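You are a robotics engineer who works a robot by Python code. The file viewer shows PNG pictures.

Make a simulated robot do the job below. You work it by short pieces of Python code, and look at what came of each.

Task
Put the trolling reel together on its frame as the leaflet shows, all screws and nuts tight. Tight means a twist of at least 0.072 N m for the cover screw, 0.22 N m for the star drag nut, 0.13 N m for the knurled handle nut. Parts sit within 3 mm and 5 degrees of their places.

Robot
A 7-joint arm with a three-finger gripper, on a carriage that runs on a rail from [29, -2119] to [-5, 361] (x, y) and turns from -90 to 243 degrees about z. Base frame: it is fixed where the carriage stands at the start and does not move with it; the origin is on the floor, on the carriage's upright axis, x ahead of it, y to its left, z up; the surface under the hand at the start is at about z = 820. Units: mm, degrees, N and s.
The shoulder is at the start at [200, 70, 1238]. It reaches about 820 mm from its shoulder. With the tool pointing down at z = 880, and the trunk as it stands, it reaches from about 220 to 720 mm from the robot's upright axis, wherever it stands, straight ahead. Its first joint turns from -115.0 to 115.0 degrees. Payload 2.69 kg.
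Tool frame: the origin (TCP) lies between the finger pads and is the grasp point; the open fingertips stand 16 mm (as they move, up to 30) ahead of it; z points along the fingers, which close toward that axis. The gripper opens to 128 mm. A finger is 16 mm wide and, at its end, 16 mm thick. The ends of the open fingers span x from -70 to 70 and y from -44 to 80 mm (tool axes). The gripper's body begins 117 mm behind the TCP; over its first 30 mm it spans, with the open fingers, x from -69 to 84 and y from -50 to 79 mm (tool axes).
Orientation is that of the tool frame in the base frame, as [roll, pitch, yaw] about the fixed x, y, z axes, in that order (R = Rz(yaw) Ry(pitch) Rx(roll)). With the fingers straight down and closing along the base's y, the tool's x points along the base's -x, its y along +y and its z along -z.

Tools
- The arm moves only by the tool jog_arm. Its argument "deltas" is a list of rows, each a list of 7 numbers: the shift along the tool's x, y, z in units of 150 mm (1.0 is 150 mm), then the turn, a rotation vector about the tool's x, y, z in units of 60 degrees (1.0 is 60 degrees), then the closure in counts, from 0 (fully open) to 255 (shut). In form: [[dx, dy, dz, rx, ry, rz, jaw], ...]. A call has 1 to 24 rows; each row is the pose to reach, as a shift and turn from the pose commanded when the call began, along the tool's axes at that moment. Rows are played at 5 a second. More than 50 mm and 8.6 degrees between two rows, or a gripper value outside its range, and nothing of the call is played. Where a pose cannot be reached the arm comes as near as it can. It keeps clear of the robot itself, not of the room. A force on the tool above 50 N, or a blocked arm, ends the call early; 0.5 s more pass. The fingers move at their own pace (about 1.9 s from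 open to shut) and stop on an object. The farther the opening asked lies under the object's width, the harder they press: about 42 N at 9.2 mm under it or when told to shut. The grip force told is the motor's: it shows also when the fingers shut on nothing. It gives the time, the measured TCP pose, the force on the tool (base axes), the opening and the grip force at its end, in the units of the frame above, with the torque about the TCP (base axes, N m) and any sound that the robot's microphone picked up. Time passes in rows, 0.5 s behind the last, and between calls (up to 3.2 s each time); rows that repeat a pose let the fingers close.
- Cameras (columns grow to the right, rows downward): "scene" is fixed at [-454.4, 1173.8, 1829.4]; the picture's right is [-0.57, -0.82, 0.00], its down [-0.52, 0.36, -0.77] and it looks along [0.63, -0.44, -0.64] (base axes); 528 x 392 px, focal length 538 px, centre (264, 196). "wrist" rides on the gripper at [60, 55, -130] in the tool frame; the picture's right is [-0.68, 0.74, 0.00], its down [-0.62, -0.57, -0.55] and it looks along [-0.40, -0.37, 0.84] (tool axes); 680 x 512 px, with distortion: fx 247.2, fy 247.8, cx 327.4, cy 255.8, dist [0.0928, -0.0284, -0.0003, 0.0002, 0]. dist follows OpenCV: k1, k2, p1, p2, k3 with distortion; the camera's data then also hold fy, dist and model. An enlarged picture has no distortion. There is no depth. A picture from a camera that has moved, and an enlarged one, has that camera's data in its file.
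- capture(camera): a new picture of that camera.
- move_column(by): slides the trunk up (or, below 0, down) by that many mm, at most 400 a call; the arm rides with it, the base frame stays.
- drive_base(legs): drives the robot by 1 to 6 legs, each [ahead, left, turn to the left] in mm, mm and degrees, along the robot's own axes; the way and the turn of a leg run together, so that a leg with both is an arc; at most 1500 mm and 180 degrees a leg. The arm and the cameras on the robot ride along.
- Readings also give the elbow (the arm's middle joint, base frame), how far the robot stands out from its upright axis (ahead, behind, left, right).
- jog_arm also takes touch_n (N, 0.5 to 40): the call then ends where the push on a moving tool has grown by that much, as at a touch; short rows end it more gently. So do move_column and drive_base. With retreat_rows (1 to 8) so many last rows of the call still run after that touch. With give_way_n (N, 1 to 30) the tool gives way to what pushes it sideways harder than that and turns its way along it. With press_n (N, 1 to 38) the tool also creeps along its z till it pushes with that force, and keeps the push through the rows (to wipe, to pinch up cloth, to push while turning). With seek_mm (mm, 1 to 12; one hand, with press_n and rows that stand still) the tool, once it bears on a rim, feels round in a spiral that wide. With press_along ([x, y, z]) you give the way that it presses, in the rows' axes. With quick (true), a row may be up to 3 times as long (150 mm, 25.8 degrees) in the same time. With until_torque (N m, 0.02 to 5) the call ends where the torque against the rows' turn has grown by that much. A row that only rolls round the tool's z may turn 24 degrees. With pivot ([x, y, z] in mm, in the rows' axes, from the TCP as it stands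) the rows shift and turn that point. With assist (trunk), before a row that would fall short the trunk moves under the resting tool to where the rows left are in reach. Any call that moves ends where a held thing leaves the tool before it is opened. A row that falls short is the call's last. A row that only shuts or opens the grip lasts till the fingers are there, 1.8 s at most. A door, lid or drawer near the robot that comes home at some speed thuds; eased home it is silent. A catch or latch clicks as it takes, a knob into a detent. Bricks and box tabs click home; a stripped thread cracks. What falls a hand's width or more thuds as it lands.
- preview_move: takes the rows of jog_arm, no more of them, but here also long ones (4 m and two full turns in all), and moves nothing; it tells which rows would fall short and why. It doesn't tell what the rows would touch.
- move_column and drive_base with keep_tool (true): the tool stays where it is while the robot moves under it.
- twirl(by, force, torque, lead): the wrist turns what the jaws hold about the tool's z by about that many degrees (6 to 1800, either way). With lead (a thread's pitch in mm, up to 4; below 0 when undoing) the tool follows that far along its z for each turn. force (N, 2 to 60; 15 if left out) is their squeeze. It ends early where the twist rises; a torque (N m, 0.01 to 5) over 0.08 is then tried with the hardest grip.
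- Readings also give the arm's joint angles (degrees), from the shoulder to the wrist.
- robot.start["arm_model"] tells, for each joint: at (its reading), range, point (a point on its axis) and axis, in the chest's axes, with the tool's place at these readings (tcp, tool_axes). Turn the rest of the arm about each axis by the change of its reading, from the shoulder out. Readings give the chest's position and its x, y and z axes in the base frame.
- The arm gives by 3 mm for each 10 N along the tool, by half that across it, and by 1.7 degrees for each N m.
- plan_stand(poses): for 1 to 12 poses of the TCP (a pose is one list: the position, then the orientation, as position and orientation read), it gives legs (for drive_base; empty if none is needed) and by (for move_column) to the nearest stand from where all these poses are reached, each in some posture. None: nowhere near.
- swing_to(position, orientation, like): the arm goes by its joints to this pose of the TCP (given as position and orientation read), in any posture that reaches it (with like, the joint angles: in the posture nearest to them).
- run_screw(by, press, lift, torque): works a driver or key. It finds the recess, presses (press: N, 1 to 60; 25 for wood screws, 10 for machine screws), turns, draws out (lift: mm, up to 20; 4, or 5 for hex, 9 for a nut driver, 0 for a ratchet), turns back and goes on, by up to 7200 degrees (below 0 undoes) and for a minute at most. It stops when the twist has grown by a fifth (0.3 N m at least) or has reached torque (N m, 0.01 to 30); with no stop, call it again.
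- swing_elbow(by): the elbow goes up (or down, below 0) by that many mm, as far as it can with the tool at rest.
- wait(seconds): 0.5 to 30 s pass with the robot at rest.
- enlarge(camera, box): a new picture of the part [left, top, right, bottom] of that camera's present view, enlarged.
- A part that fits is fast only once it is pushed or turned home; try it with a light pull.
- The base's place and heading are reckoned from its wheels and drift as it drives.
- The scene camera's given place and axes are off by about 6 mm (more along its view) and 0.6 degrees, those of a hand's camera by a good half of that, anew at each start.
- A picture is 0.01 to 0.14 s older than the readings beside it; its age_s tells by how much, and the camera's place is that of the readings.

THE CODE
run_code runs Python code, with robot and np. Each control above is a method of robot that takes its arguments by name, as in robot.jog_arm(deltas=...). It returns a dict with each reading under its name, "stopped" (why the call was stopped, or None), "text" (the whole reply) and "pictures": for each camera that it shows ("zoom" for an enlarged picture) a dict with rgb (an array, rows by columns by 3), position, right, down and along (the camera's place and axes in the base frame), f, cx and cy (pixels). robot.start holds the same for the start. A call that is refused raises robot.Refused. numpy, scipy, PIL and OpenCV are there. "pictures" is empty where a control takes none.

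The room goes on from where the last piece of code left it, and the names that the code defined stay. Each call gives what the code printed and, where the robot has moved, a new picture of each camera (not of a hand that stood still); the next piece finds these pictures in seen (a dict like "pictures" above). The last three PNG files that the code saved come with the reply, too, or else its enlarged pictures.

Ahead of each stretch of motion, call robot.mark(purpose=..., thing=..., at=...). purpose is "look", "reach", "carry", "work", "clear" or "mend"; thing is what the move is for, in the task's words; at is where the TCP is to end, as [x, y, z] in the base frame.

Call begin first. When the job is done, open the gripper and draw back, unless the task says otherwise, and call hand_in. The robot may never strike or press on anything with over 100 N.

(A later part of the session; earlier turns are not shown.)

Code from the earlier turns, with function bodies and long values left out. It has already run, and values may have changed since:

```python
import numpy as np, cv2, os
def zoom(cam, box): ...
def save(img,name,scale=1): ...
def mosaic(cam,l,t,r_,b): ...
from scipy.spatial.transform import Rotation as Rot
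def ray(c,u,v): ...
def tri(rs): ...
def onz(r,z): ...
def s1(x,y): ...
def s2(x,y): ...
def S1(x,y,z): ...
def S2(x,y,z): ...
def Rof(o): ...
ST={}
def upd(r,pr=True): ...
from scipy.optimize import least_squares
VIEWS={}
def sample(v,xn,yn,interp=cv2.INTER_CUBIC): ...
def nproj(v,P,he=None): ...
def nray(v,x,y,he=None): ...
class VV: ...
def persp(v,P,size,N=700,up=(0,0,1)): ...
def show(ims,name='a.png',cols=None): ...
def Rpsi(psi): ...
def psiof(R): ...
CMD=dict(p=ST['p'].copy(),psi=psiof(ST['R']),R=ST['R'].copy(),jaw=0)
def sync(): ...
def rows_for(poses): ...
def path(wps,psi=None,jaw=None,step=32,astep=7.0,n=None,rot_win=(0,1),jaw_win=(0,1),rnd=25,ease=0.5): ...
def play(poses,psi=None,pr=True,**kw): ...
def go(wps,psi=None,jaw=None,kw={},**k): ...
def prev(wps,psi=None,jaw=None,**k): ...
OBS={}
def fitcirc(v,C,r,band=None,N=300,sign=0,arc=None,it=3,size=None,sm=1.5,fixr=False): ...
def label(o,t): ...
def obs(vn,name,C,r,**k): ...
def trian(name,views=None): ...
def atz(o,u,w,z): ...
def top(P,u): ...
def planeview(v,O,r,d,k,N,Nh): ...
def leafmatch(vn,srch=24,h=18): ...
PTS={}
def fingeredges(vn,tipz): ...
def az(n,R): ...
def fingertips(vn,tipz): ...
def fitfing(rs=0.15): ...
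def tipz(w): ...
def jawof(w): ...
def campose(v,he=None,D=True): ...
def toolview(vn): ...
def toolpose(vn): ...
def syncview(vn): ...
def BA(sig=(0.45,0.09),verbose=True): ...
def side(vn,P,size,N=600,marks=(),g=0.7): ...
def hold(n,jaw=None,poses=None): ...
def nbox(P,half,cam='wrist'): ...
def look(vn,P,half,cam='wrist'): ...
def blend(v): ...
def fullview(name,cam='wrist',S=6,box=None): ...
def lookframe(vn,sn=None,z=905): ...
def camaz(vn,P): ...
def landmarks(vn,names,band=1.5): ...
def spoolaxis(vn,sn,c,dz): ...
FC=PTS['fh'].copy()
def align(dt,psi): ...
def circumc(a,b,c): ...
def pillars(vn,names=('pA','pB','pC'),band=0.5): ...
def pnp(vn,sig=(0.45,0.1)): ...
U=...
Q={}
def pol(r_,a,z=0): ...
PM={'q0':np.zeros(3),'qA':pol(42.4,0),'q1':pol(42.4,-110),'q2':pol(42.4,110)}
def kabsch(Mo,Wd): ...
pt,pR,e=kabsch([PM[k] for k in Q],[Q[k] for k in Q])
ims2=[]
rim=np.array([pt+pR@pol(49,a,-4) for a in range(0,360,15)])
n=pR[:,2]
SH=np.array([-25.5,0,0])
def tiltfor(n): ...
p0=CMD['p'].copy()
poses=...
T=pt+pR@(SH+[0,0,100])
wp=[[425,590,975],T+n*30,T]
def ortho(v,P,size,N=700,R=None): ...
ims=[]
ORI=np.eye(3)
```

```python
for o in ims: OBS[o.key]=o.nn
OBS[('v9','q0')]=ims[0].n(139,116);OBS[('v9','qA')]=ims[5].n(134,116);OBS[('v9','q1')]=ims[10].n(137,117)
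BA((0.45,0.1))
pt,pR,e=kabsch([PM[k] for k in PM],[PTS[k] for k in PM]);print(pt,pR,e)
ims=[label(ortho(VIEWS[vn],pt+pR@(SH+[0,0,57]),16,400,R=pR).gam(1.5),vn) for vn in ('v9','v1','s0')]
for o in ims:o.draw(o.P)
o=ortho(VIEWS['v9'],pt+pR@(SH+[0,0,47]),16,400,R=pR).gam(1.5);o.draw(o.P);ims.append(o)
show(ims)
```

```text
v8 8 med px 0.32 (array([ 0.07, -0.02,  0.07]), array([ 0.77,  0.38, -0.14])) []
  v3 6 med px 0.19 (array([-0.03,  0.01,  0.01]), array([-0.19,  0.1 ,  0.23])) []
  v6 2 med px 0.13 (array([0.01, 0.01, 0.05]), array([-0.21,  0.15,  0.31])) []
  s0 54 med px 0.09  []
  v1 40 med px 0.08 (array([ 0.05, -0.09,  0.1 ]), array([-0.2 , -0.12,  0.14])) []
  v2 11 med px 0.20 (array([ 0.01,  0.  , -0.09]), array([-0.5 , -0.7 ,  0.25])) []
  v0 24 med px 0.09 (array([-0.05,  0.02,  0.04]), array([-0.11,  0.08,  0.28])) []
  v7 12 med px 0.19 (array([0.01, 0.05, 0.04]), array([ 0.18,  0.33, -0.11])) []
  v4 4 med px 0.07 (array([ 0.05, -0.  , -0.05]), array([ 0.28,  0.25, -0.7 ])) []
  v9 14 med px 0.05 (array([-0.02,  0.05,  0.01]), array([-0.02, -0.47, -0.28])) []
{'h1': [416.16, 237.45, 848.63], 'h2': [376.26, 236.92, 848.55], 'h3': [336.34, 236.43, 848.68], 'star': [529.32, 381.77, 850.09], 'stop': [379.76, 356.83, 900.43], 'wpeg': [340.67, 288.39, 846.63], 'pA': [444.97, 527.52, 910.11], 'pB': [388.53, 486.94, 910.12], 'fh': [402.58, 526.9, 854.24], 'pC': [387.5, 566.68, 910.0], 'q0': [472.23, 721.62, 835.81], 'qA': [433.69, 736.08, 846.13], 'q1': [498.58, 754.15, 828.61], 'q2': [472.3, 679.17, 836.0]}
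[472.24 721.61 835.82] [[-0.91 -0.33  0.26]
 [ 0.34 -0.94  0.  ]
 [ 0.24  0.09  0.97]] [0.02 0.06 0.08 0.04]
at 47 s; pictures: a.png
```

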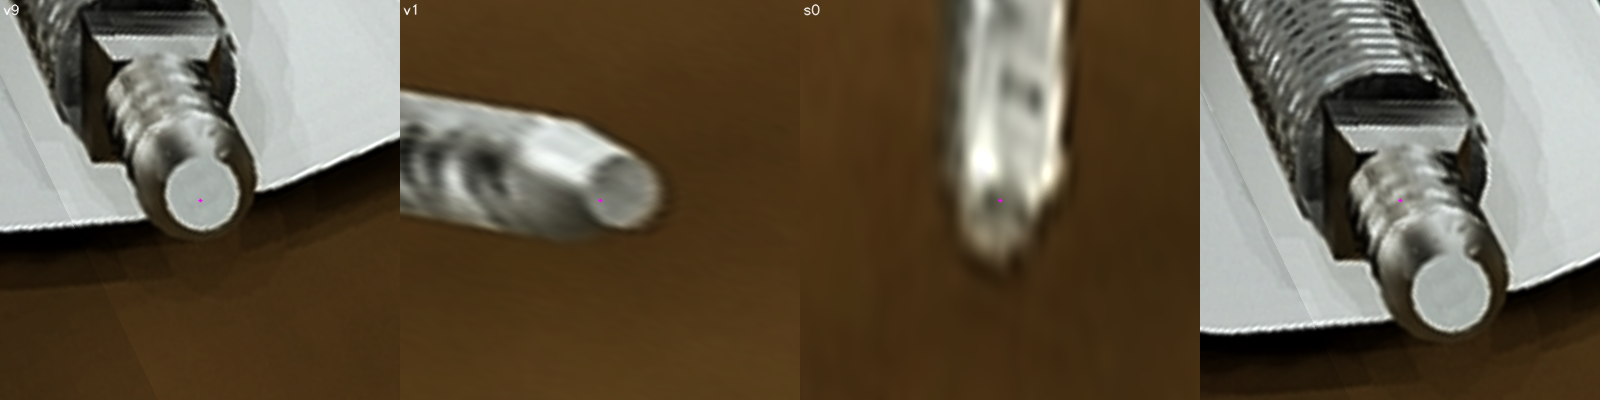

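```python
P,e=tri([ims[0].ray(202,193),ims[1].ray(222,190)]);loc=pR.T@(P-pt);print(P,e,loc)
SH=np.array([loc[0],0,0]);SHH=loc[2]
syncview('v9');n=pR[:,2];TILT=tiltfor(n)
G=pt+pR@(SH+[0,0,11+27.7]);print(G)
poses,psi=path([G+n*45,G],jaw=jawof(20),n=7,jaw_win=(0.3,1),ease=0.9)
poses+=hold(2,poses=poses)+hold(2,255,poses)
r=play(poses,psi)
robot.mark(purpose='carry',thing='side plate',at=[377.3,526.5,945])
p0=CMD['p'].copy()
r=play([(p0+[0,0,dz],CMD['R'],255) for dz in (1.5,4,7,10,10,10,10)])
look('v10',pt+[0,0,10],58);look('s10',pt+[0,0,30],70,'scene')
show([side('v10',pt+[0,0,15],150,800),side('s10',pt+[0,0,30],150,800)])
```

```text
[509.84 713.29 885.36] [0.029516663392456906, 0.02951666339249519] [-24.96   0.03  57.57]
view tool [521.62 713.65 925.85] - cmd [ 0.42  0.84 -0.62] - meas [-0.08 -0.65 -0.45] tilt [-0.65 15.04] psi 48.15
[504.96 713.24 867.14]
time_s: 49.8 | position: [505.2, 710.9, 867.8] | orientation: [168.8, -9.7, -130.9] | wrist_force: [-0.4, -0.5, 0.9] | mean force: [-0.04, 0.12, -0.14] | torque: [-0.01, 0.01, 0.0] | gripper_width: 7.6 | grasp_force: 41.6 | joint angles: [25.3, -34.1, 79.0, 53.6, -8.2, 69.7, -34.5] | joints allow a turn about the tool's z of: [210.0, -130.0]
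  cmd [504.96 713.24 867.14] 48.1 meas-cmd [ 0.24 -2.34  0.66] [ 0.37 -0.27 -0.05] stopped: None
time_s: 51.3 | position: [505.8, 712.5, 878.9] | orientation: [168.8, -9.7, -130.9] | wrist_force: [0.6, 0.2, -0.9] | mean force: [0.15, 0.12, -0.81] | torque: [-0.03, -0.02, -0.01] | gripper_width: 7.6 | grasp_force: 41.9 | joint angles: [25.6, -34.6, 77.3, 54.6, -8.5, 70.5, -34.5] | joints allow a turn about the tool's z of: [210.0, -130.0]
  cmd [504.96 713.24 877.14] 48.1 meas-cmd [ 0.84 -0.74  1.76] [ 0.37 -0.27 -0.05] stopped: None
at 51 s; pictures: scene, wrist, a.png
```

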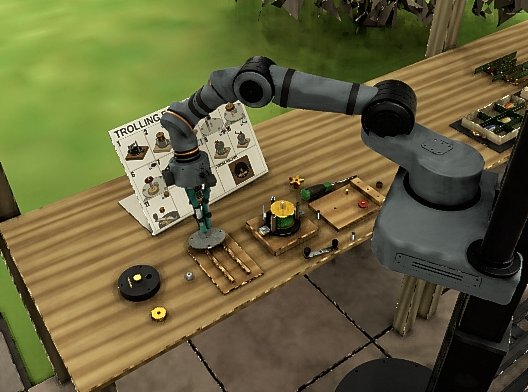

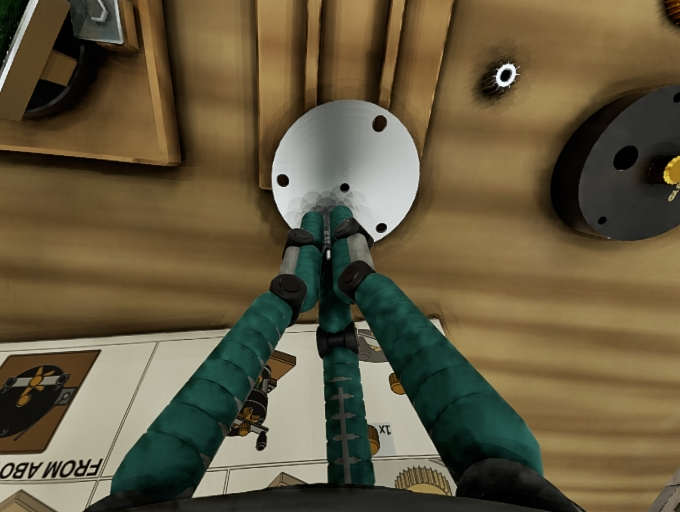

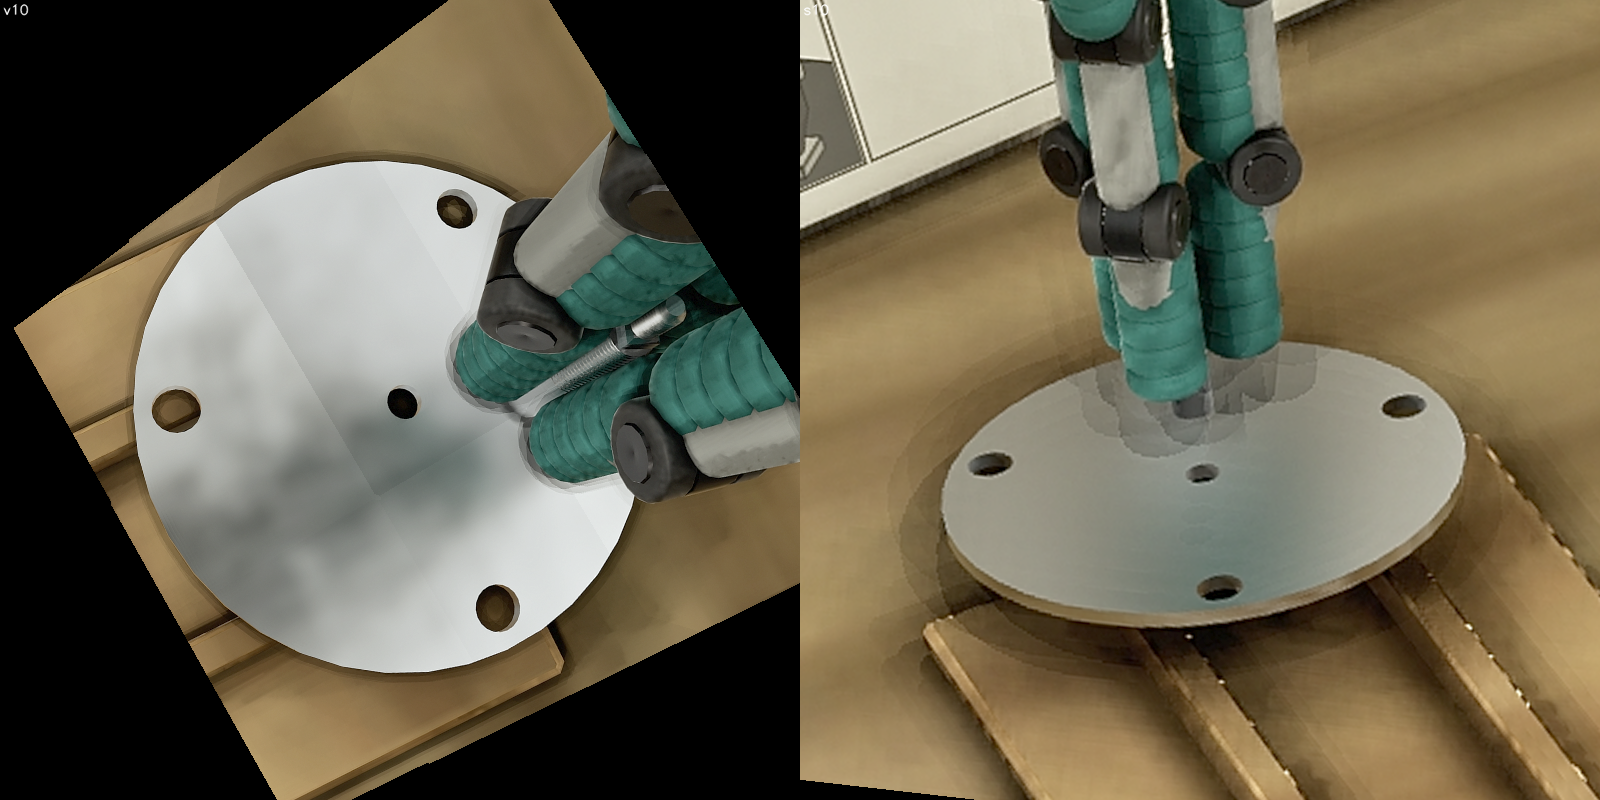

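```python
fullview('v10',box=(450,30,680,250))
def heldpose(vn,model,t0,R0,rad,arcs={},sign=1,band=1.2,far=False):
    """pose in the tool frame of a held plate-like part from its round holes"""
    global ORI
    tv=toolview(vn);ims=[];t,R=np.array(t0,float),R0
    for it in range(2):
        ORI=R;ns=[];ims=[]
        for k,m in model.items():
            o=fitcirc(tv,t+R@m,rad[k],band=band if it==0 else 0.45,N=240,size=rad[k]*3.6,sign=sign,fixr=True,arc=arcs.get(k));ns.append(o.nn);ims.append(label(o,'%s %.2f'%(k,o.err)))
        ORI=np.eye(3);Mo=np.array(list(model.values()));ns=np.array(ns)
        def f(x):
            Rr=Rot.from_rotvec(x[:3]).as_matrix()@R0;xx,yy=nproj(tv,Mo@Rr.T+x[3:]);return np.r_[(xx-ns[:,0])*170/0.05,(yy-ns[:,1])*170/0.05,x[:2]/np.radians(1.0)]
        s=least_squares(f,np.r_[0,0,0,t]);R=Rot.from_rotvec(s.x[:3]).as_matrix()@R0;t=s.x[3:]
    print('held',t,'normal',R[:,2],'res',s.fun[:-2]*0.05);return t,R,ims
pg,Rg=toolpose('v10');Rt0=Rg.T@pR
t0=np.array([0,0,39.0])-Rt0@SH
tv=toolview('v10');o=ortho(tv,t0,120,800,R=Rt0)
for m in PM.values(): o.circ(t0+Rt0@m,4.25,R=Rt0,n=24)
show([o],'b.png')
hT,hR,ims=heldpose('v10',PM,t0,Rt0,dict(q0=3.25,qA=4.25,q1=4.25,q2=4.25))
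show(ims);print(hT+hR@SH,hT+hR@(SH+[0,0,40]))
```

```text
held [ 9.2  23.41 38.84] normal [-0.    0.01 -1.  ] res [-0.   -0.   -0.    0.01  0.05 -0.02 -0.02 -0.02]
[ 0.34  0.07 38.65] [ 0.2   0.46 -1.35]
at 51 s; pictures: b.png, a.png
```

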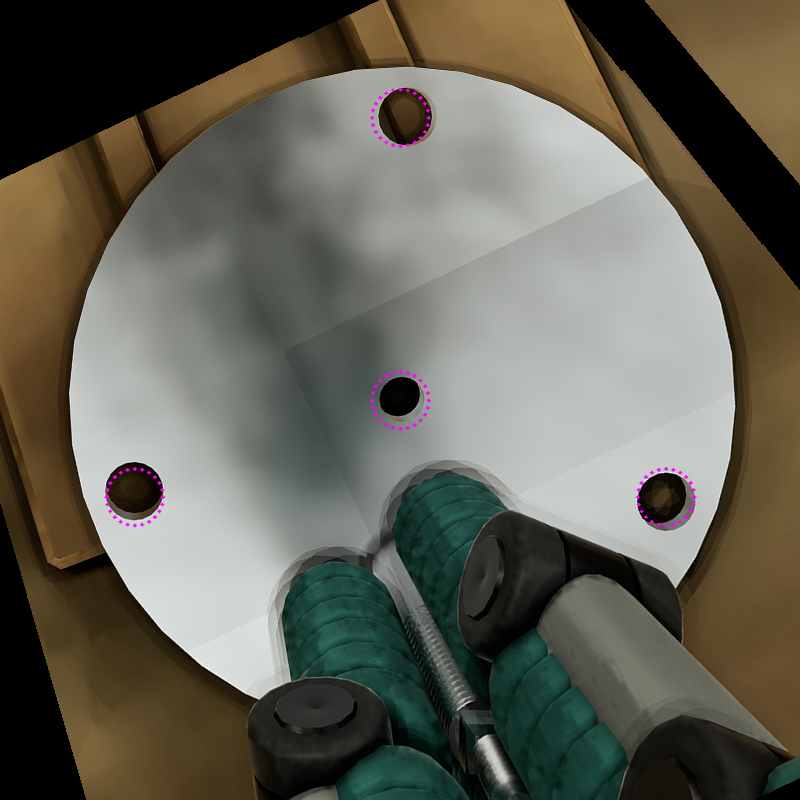

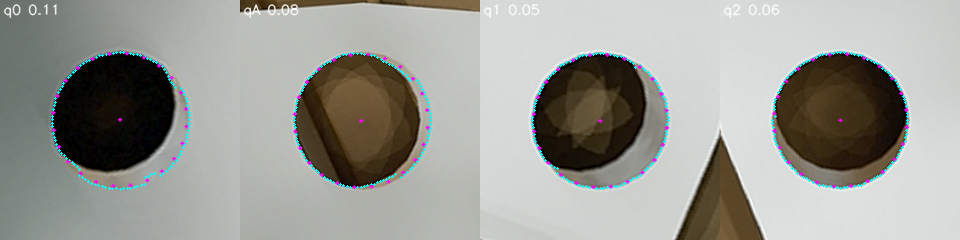

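```python
def Rz(a): return Rot.from_euler('z',a,degrees=True).as_matrix()
def frameax():
    t,R,e=kabsch([pol(42.4,0),pol(42.4,-110),pol(42.4,110)],[PTS['pA'],PTS['pB'],PTS['pC']]);return t,np.degrees(np.arctan2(R[1,0],R[0,0]))
def toolfor(tw,Rw,hT,hR,near):
    R=Rw@hR.T;tl=tiltfor(-R[:,2]);psi=psiof(Rot.from_rotvec(-tl).as_matrix()@R);psi=near+(psi-near+180)%360-180
    return np.array(tw)-R@hT,tl,psi
def settle_sync(vn):
    p,R=toolpose(vn);tl=tiltfor(-R[:,2]);ps=psiof(Rot.from_rotvec(-tl).as_matrix()@R)
    print('view tool',p,'- cmd',p-CMD['p'],'- meas',p-ST['p'],'tilt',np.degrees(tl[:2]),'psi',round(ps,2))
    CMD['p']=p;CMD['R']=R;CMD['psi']+=(ps-CMD['psi']+180)%360-180
syncview=settle_sync
def sync():
    R=ST['R'];tl=tiltfor(-R[:,2]);ps=psiof(Rot.from_rotvec(-tl).as_matrix()@R)
    CMD['p']=ST['p'].copy();CMD['R']=R.copy();CMD['psi']+=(ps-CMD['psi']+180)%360-180
fc,fa=frameax();print(fc,fa);FC[:2]=fc[:2]
sync()
T,TILT,ps=toolfor([FC[0],FC[1],929],Rz(fa),hT,hR,-110);print(T,np.degrees(TILT),ps)
p0=CMD['p']
wp=[p0+[-5,-5,85],[T[0]+10,T[1]+15,T[2]+22],T+[0,0,10],T]
prev(wp,psi=ps,n=23,rot_win=(0.04,0.92),rnd=50,ease=0.9)
r=go(wp,psi=ps,n=23,rot_win=(0.04,0.92),rnd=50,ease=0.9)
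look('v11',[FC[0],FC[1],915],62);look('v11',[FC[0],FC[1],860],75);look('s11',[FC[0],FC[1],915],70,'scene')
show([side('v11',[FC[0],FC[1],915],150,850),side('s11',[FC[0],FC[1],915],150,850)])
```

```text
[402.54 526.99 910.07] 0.7305470570049588
[377.09 526.63 967.65] [-0.38 -0.44  0.  ] -110.0378804801681
every row is in reach
time_s: 56.4 | position: [375.9, 526.3, 967.1] | orientation: [179.5, 0.4, 70.1] | wrist_force: [0.5, 0.0, -0.7] | torque: [0.03, 0.03, 0.03] | gripper_width: 7.6 | grasp_force: 41.5 | joint angles: [65.7, -84.2, 38.2, 125.4, -6.9, 19.3, 156.1] | joints allow a turn about the tool's z of: [20.0, -330.0]
  cmd [377.09 526.63 967.65] -110.0 meas-cmd [-1.19 -0.33 -0.55] [-0.16  0.11  0.14] stopped: None
at 56 s; pictures: scene, wrist, a.png
```

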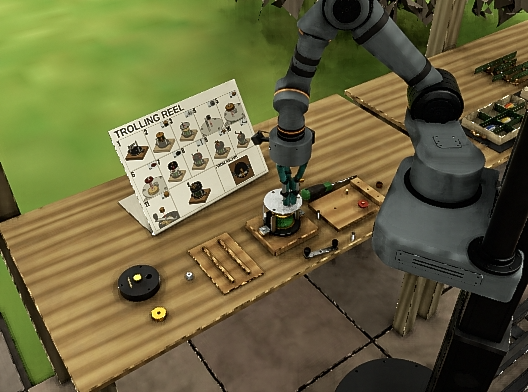

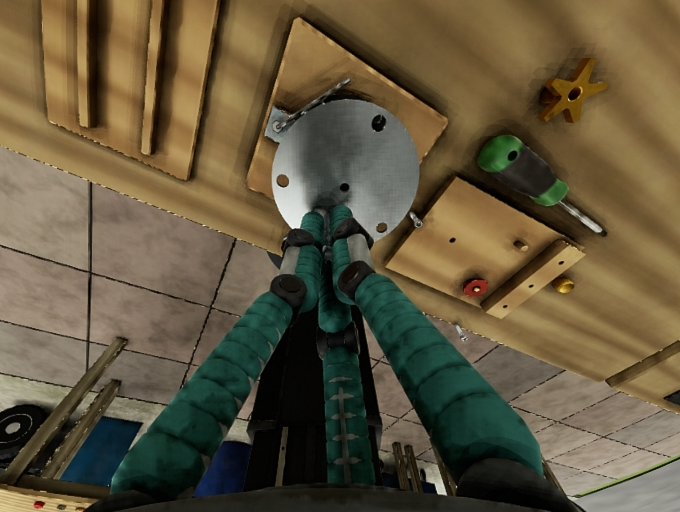

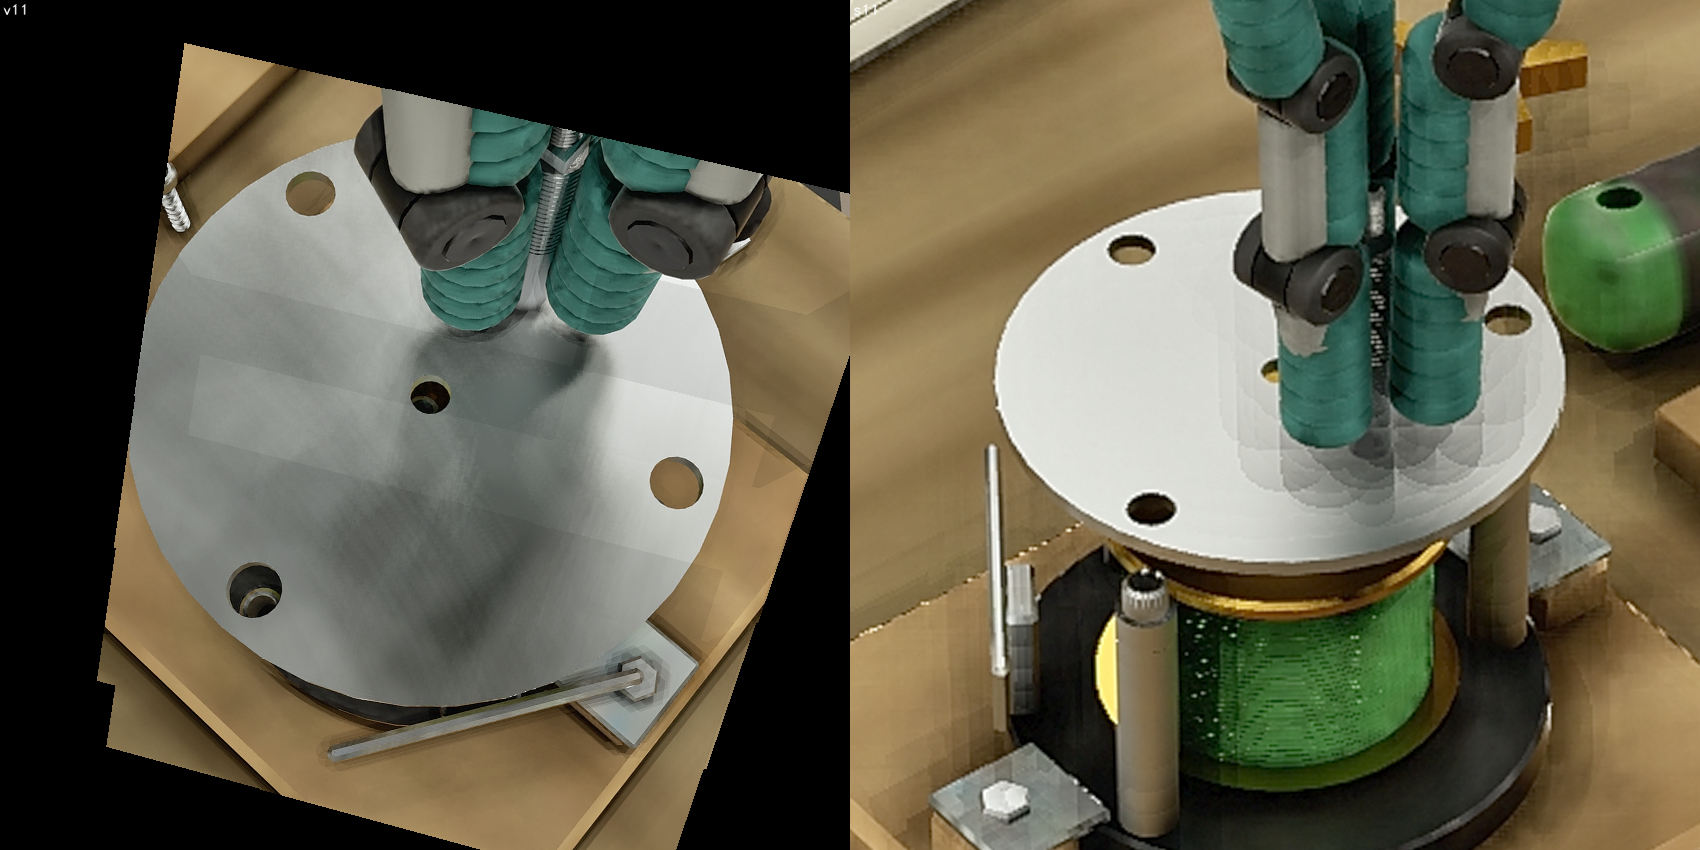

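```python
ims=landmarks('v11',['star','h1','h2','h3'],2);pnp('v11')
hT,hR,im2=heldpose('v11',PM,hT,hR,dict(q0=3.25,qA=4.25,q1=4.25,q2=4.25),band=0.6,sign=0)
p,R=toolpose('v11');tw=p+R@hT;Rw=R@hR
print('plate',tw,'yaw',np.degrees(np.arctan2(Rw[1,0],Rw[0,0])),'n',Rw[:,2])
for k,kk in (('qA','pA'),('q1','pB'),('q2','pC')): print(k,tw+Rw@PM[k]-PTS[kk])
a=ortho(VIEWS['v11'],PTS['pA'],14,300).gam(.5);a.circ(PTS['pA'],3,n=24)
b=ortho(VIEWS['v11'],[FC[0],FC[1],921.6],14,300).gam(.5);b.circ(b.P,2,n=24)
im3=[]
for k in('qA','q2'):
    o=fitcirc('s11',tw+Rw@PM[k],4.2,band=1,sign=0);print('scene',k,o.C-(tw+Rw@PM[k]));im3.append(o)
c=ortho(VIEWS['s9'],[FC[0],FC[1],921.6],14,300);c.circ(c.P,2,n=24)
show(ims+im2+[a,b,c]+im3,cols=5)
```

```text
v11 star [528.9  382.21 850.09] r 4.36 err 0.05 inl 0.90
v11 h1 [416.31 238.27 848.63] r 2.68 err 0.02 inl 1.00
v11 h2 [376.51 237.66 848.55] r 2.68 err 0.02 inl 1.00
v11 h3 [336.62 237.19 848.68] r 2.67 err 0.03 inl 1.00
pnp v11 [-0.04 -0.02 -0.07] [0.28 0.3  0.52] res mm [ 0.02 -0.05 -0.05  0.04 -0.04  0.01  0.08 -0.01]
held [ 9.33 23.39 38.93] normal [ 0.    0.01 -1.  ] res [-0.02  0.01 -0.01  0.02  0.01 -0.02  0.    0.01]
plate [401.35 527.01 928.78] yaw 1.2244586011119842 n [0.   0.01 1.  ]
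qA [-1.23  0.39 18.49]
q1 [-0.83 -0.07 19.1 ]
q2 [-1.5  -0.15 18.46]
scene qA [-0.07  0.08  0.  ]
scene q2 [-0.71  0.29  0.  ]
at 56 s; pictures: a.png
```

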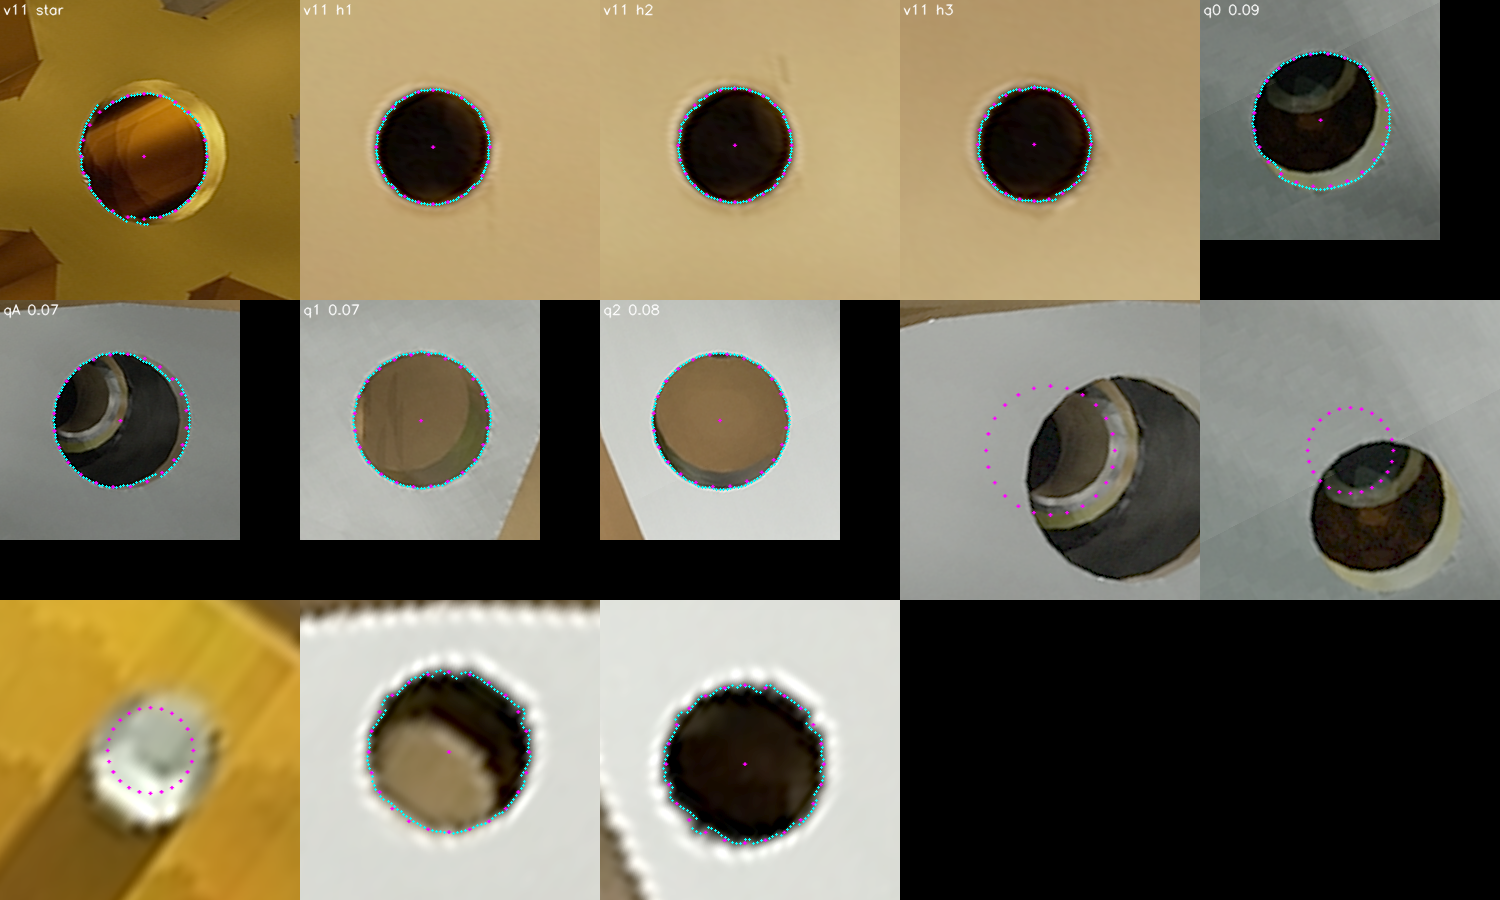

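```python
OBS[('v11','star')]=ims[0].n(153,153);OBS[('v11','pA')]=a.n(160,140);pnp('v11')
syncview('v11')
p,R=toolpose('v11');tw=p+R@hT;print('plate',tw,'spool top',onz(b.ray(162,135),921.6))
T,TILT,ps=toolfor([FC[0],FC[1]-0.1,926.5],Rz(fa),hT,hR,-110);print(T-CMD['p'],ps-CMD['psi'])
Rt=Rot.from_rotvec(TILT).as_matrix()@Rpsi(ps)
poses=[(T+[0,0,1],Rt,255),(T,Rt,255)]+[(T-[0,0,dz],Rt,255) for dz in (1,2.5,4,6,8,10,11.5,11.5,11.5)]
r=play(poses,ps,touch_n=4)
look('v12',[FC[0],FC[1],915],62);look('s12',[FC[0],FC[1],915],70,'scene')
show([side('v12',[FC[0],FC[1],912],120,850),side('s12',[FC[0],FC[1],912],120,850)])
```

```text
pnp v11 [-0.09  0.01  0.04] [-0.15  0.93  0.37] res mm [-0.02 -0.1  -0.01  0.12 -0.04  0.03  0.05 -0.05  0.01  0.02]
view tool [375.56 527.02 967.51] - cmd [-1.52  0.39 -0.14] - meas [-0.34  0.72  0.41] tilt [-0.63 -0.26] psi -109.91
plate [400.91 527.4  928.69] spool top [402.81 526.84 921.6 ]
[ 1.44 -0.65 -2.31] -0.6056699314663092
time_s: 58.8 | position: [377.9, 527.4, 954.7] | orientation: [179.5, 0.0, 69.7] | wrist_force: [0.2, 0.6, -0.2] | mean force: [-0.18, -0.03, -0.8] | torque: [-0.02, -0.02, -0.02] | gripper_width: 7.6 | grasp_force: 41.5 | joint angles: [66.4, -84.5, 40.7, 125.1, -5.9, 16.1, 156.9] | joints allow a turn about the tool's z of: [10.0, -360.0]
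  cmd [377.01 526.37 953.7 ] -110.5 meas-cmd [0.89 1.03 1.  ] [-0.15  0.06  0.21] stopped: None
at 59 s; pictures: scene, wrist, a.png
```

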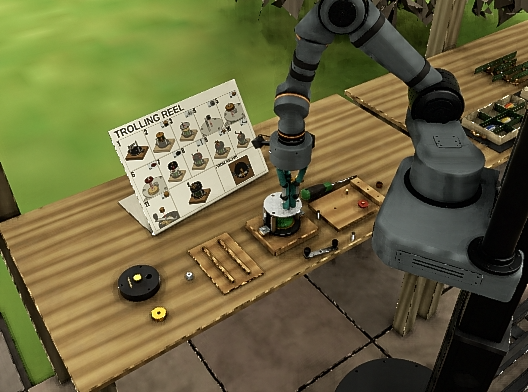

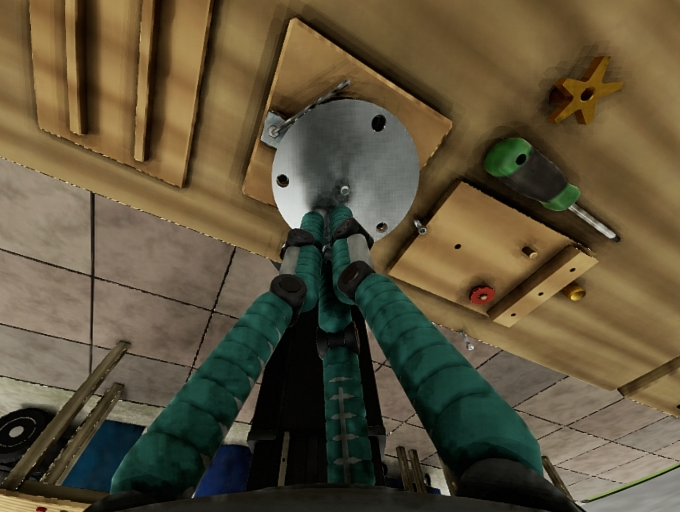

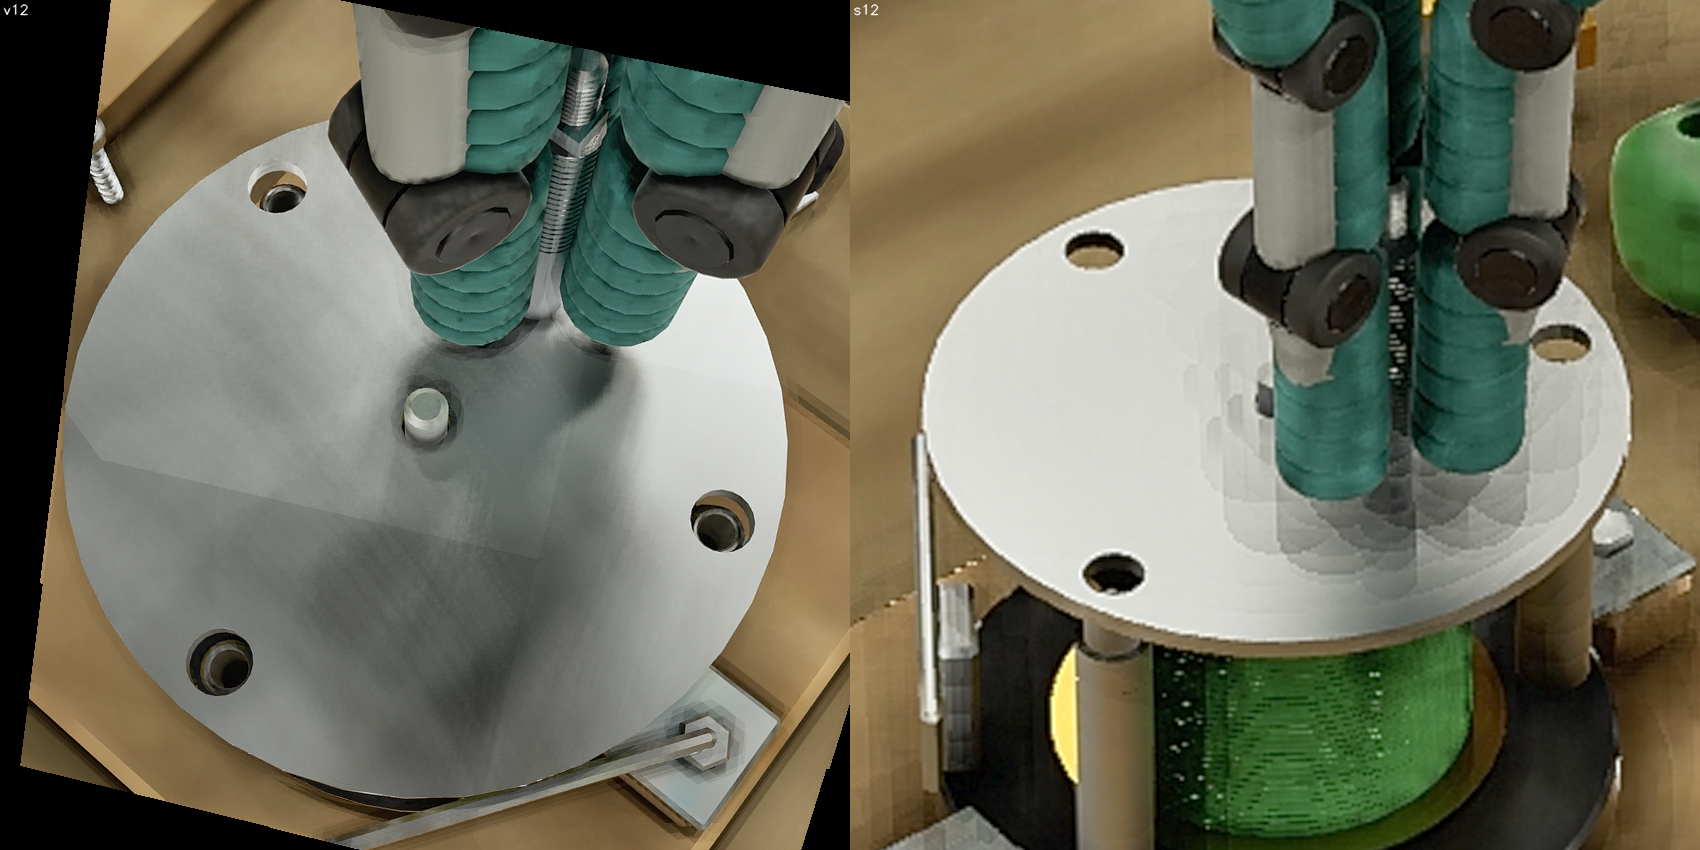

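```python
ims=landmarks('v12',['h1','h2','h3'],2);pnp('v12')
ims=[]
for k in ('pA','pB','pC'):
    o=ortho(VIEWS['v12'],PTS[k],14,420).gam(.45);o.circ(PTS[k],3,n=24);ims.append(label(o,k))
show(ims)
p,R=toolpose('v12');tw=p+R@hT;Rw=R@hR
for k,kk in (('qA','pA'),('q1','pB'),('q2','pC')): print(k,tw+Rw@PM[k]-PTS[kk])
```

```text
v12 h1 [417.03 238.58 848.63] r 2.70 err 0.02 inl 1.00
v12 h2 [377.08 237.83 848.55] r 2.69 err 0.02 inl 1.00
v12 h3 [337.25 237.43 848.68] r 2.70 err 0.02 inl 1.00
pnp v12 [-0.06  0.01 -0.08] [-0.26 -0.35  0.04] res mm [-0.01  0.08 -0.02 -0.07  0.04  0.  ]
qA [0.25 0.17 5.66]
q1 [0.33 0.15 5.9 ]
q2 [0.28 0.09 5.74]
at 59 s; pictures: a.png
```

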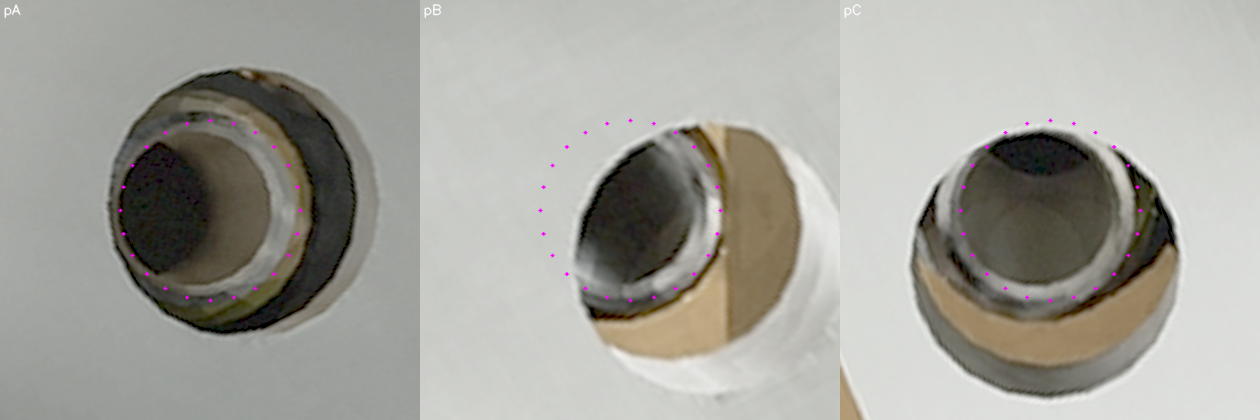

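```python
syncview('v12')
p0=CMD['p']+[-0.2,0.3,0]
poses=[(p0-[0,0,dz],CMD['R'],255) for dz in (1,2.2,3.5,5,6.5,8,9,10,11,12,13,13,13)]
r=play(poses,touch_n=14)
look('v13',[FC[0],FC[1],908],62);look('s13',[FC[0],FC[1],915],70,'scene')
show([side('v13',[FC[0],FC[1],908],120,850),side('s13',[FC[0],FC[1],912],120,850)])
```

```text
view tool [377.37 526.72 954.6 ] - cmd [0.36 0.35 0.9 ] - meas [-0.53 -0.68 -0.1 ] tilt [-0.23 -0.42] psi -110.47
time_s: 61.7 | position: [377.3, 526.4, 947.1] | orientation: [179.5, 0.0, 69.6] | wrist_force: [0.1, -1.0, -0.3] | torque: [-0.03, 0.06, -0.02] | gripper_width: 7.6 | grasp_force: 41.5 | joint angles: [66.3, -84.5, 42.4, 124.6, -5.8, 14.8, 157.6] | joints allow a turn about the tool's z of: [10.0, -360.0] | stopped in row 12: the force on the tool changed by as much as was asked; the commanded pose now lies on the row's line, as far along as the tool got
  cmd [377.3 526.4 947.1] -110.4 meas-cmd [0. 0. 0.] [0. 0. 0.] stopped: stopped in row 12: the force on the tool changed by as much as was asked; the commanded pose now lies on the row's line, as far along as the tool got
at 62 s; pictures: scene, wrist, a.png
```

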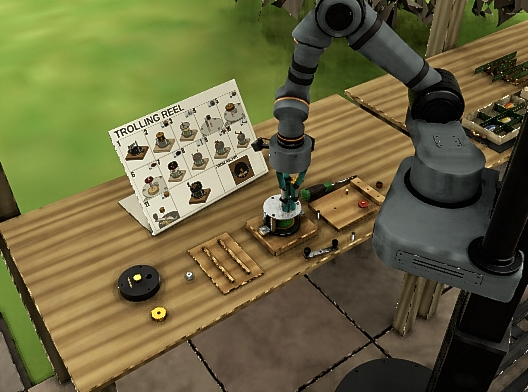

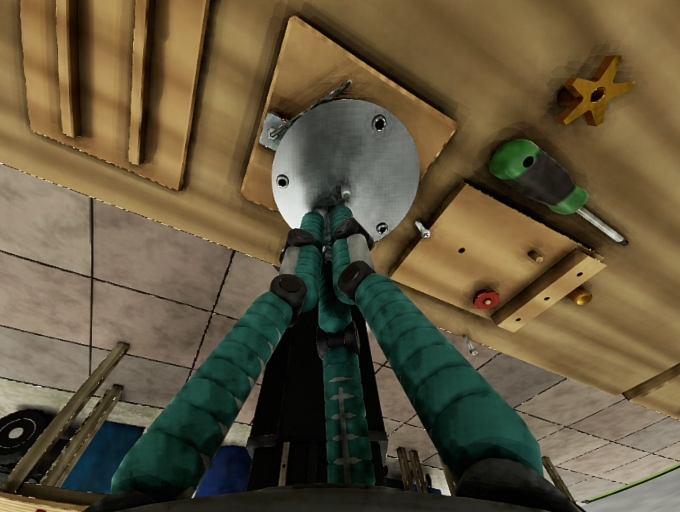

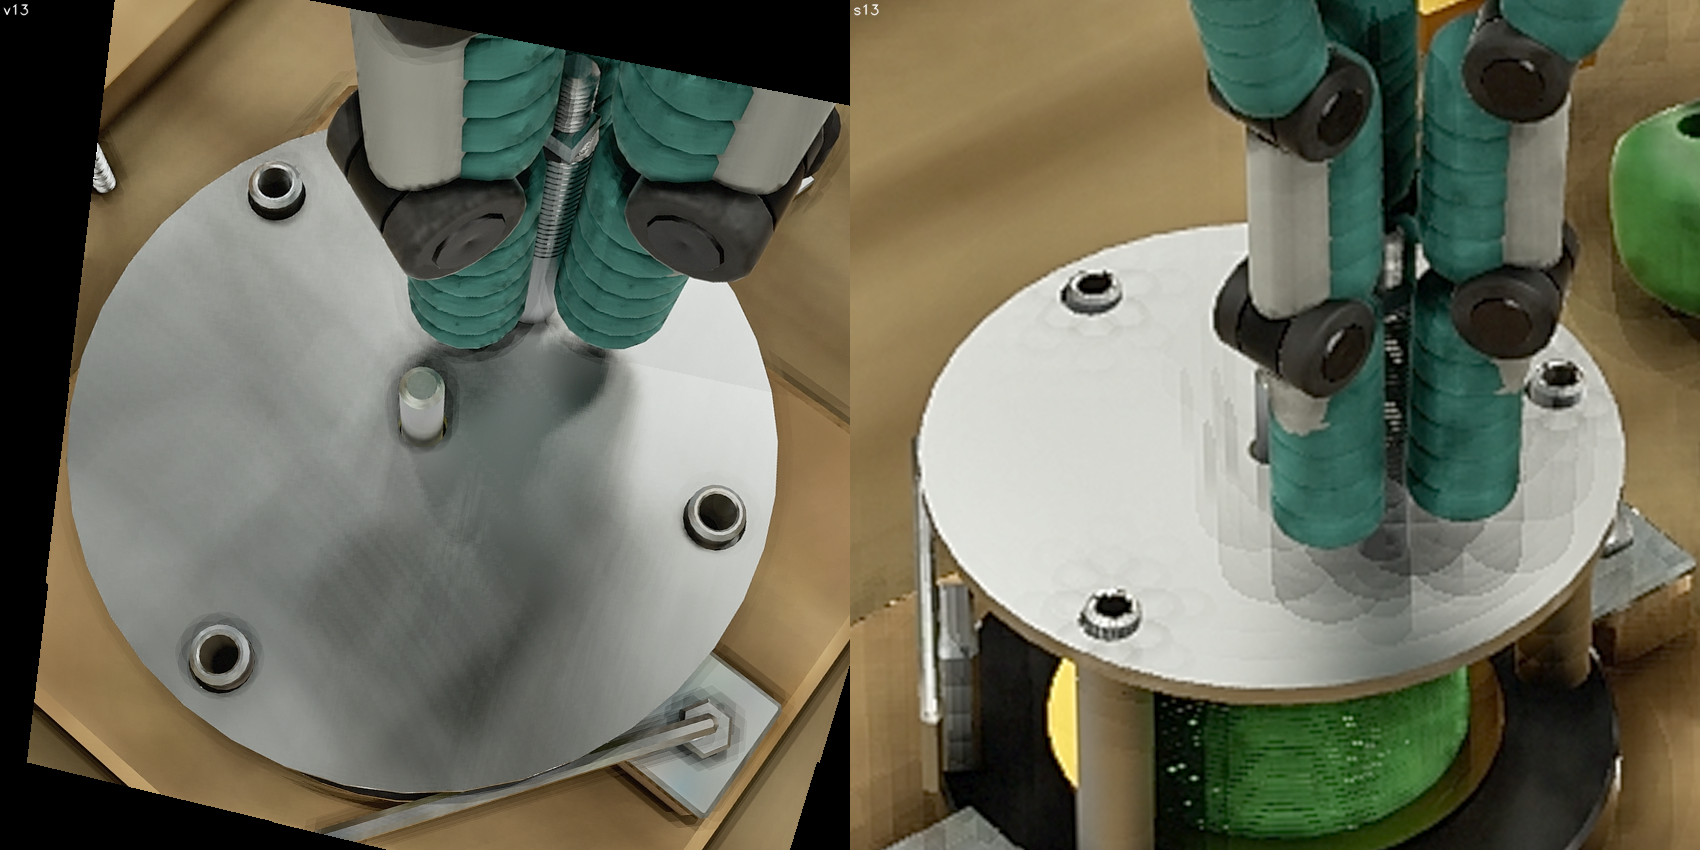

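```python
pnpL=lambda vn:(leafmatch(vn,srch=14),pnp(vn))
fullview_saved=True
ims=[]
for c,sz,vs in (([392,818,833],36,('s0','v9','v10')),([330,930,830],70,('s0','v9','v8'))):
    for vn in vs: ims.append(label(ortho(VIEWS[vn],c,sz,500).gam(.7),vn))
show(ims,cols=3)
```

```text
at 62 s; pictures: a.png
```

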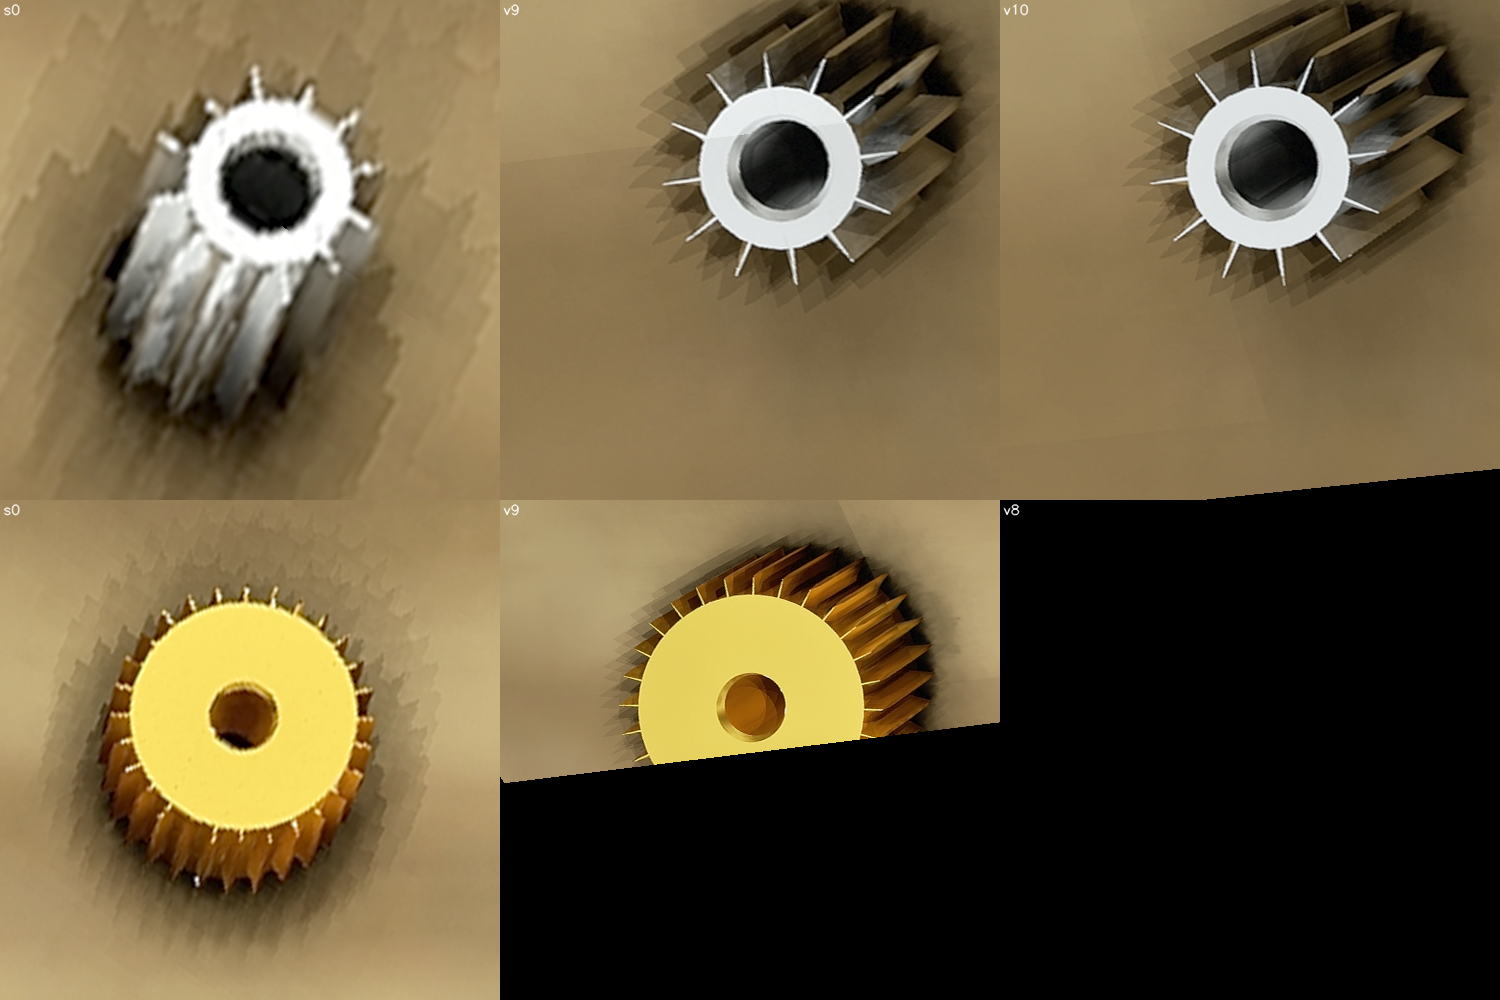

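```python
pin,e=tri([ims[0].ray(270,182),ims[1].ray(280,167)]);print(pin,e,tri([ims[0].ray(270,182),ims[2].ray(268,167)]))
gear,e=tri([ims[3].ray(244,216),ims[4].ray(251,207)]);print(gear,e)
PTS['pin']=pin;PTS['gear']=gear
robot.mark(purpose='clear',thing='side plate',at=[377.3,526.4,1003])
p0=CMD['p'].copy()
poses=[(p0,CMD['R'],jawof(19))]+[(p0+[0,0,dz],CMD['R'],jawof(w_)) for dz,w_ in ((5,21),(22,24),(44,28),(58,30))]
r=play(poses)
TILT=np.zeros(3)
robot.mark(purpose='reach',thing='pinion',at=[pin[0],pin[1],851])
wp=[[385,600,1005],[pin[0],pin[1]-10,925],[pin[0],pin[1],878]]
prev(wp,psi=-45,n=13)
r=go(wp,psi=-45,n=13,rnd=45,ease=0.9)
look('v14',pin,22);look('s14',pin+[0,0,15],35,'scene');look('s14',[FC[0],FC[1],925],60,'scene')
show([side('v14',pin,60,600),side('s14',pin+[0,0,15],80,600),side('s14',[FC[0],FC[1],925],120,600)])
```

```text
[397.66 816.25 832.1 ] [0.007742648946210229, 0.007742648946728688] (array([397.61, 816.64, 832.52]), [0.38061253598605993, 0.38061253598628453])
[335.48 930.65 829.12] [0.03076621761755054, 0.030766217617923607]
time_s: 63.9 | position: [377.8, 524.9, 1002.9] | orientation: [179.5, -0.1, 69.6] | wrist_force: [-0.3, 0.2, 0.7] | torque: [0.02, 0.01, 0.0] | gripper_width: 29.2 | grasp_force: 0.0 | joint angles: [64.6, -82.5, 30.9, 126.6, -7.5, 25.5, 153.6] | joints allow a turn about the tool's z of: [20.0, -320.0]
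  cmd [ 377.3  526.4 1005.1] -110.4 meas-cmd [ 0.5 -1.5 -2.2] [ 0.09 -0.03  0.  ] stopped: None
every row is in reach
time_s: 67.0 | position: [399.8, 817.3, 874.5] | orientation: [179.7, 0.3, 134.8] | wrist_force: [0.3, 0.0, 0.1] | torque: [-0.02, 0.01, 0.06] | gripper_width: 29.2 | grasp_force: 0.0 | joint angles: [23.0, -56.9, 71.1, 71.8, -11.7, 42.8, 98.9] | joints allow a turn about the tool's z of: [70.0, -270.0]
  cmd [397.66 816.25 878.  ] -45 meas-cmd [ 2.14  1.05 -3.5 ] [-0.   -0.42 -0.2 ] stopped: None
at 67 s; pictures: scene, wrist, a.png
```

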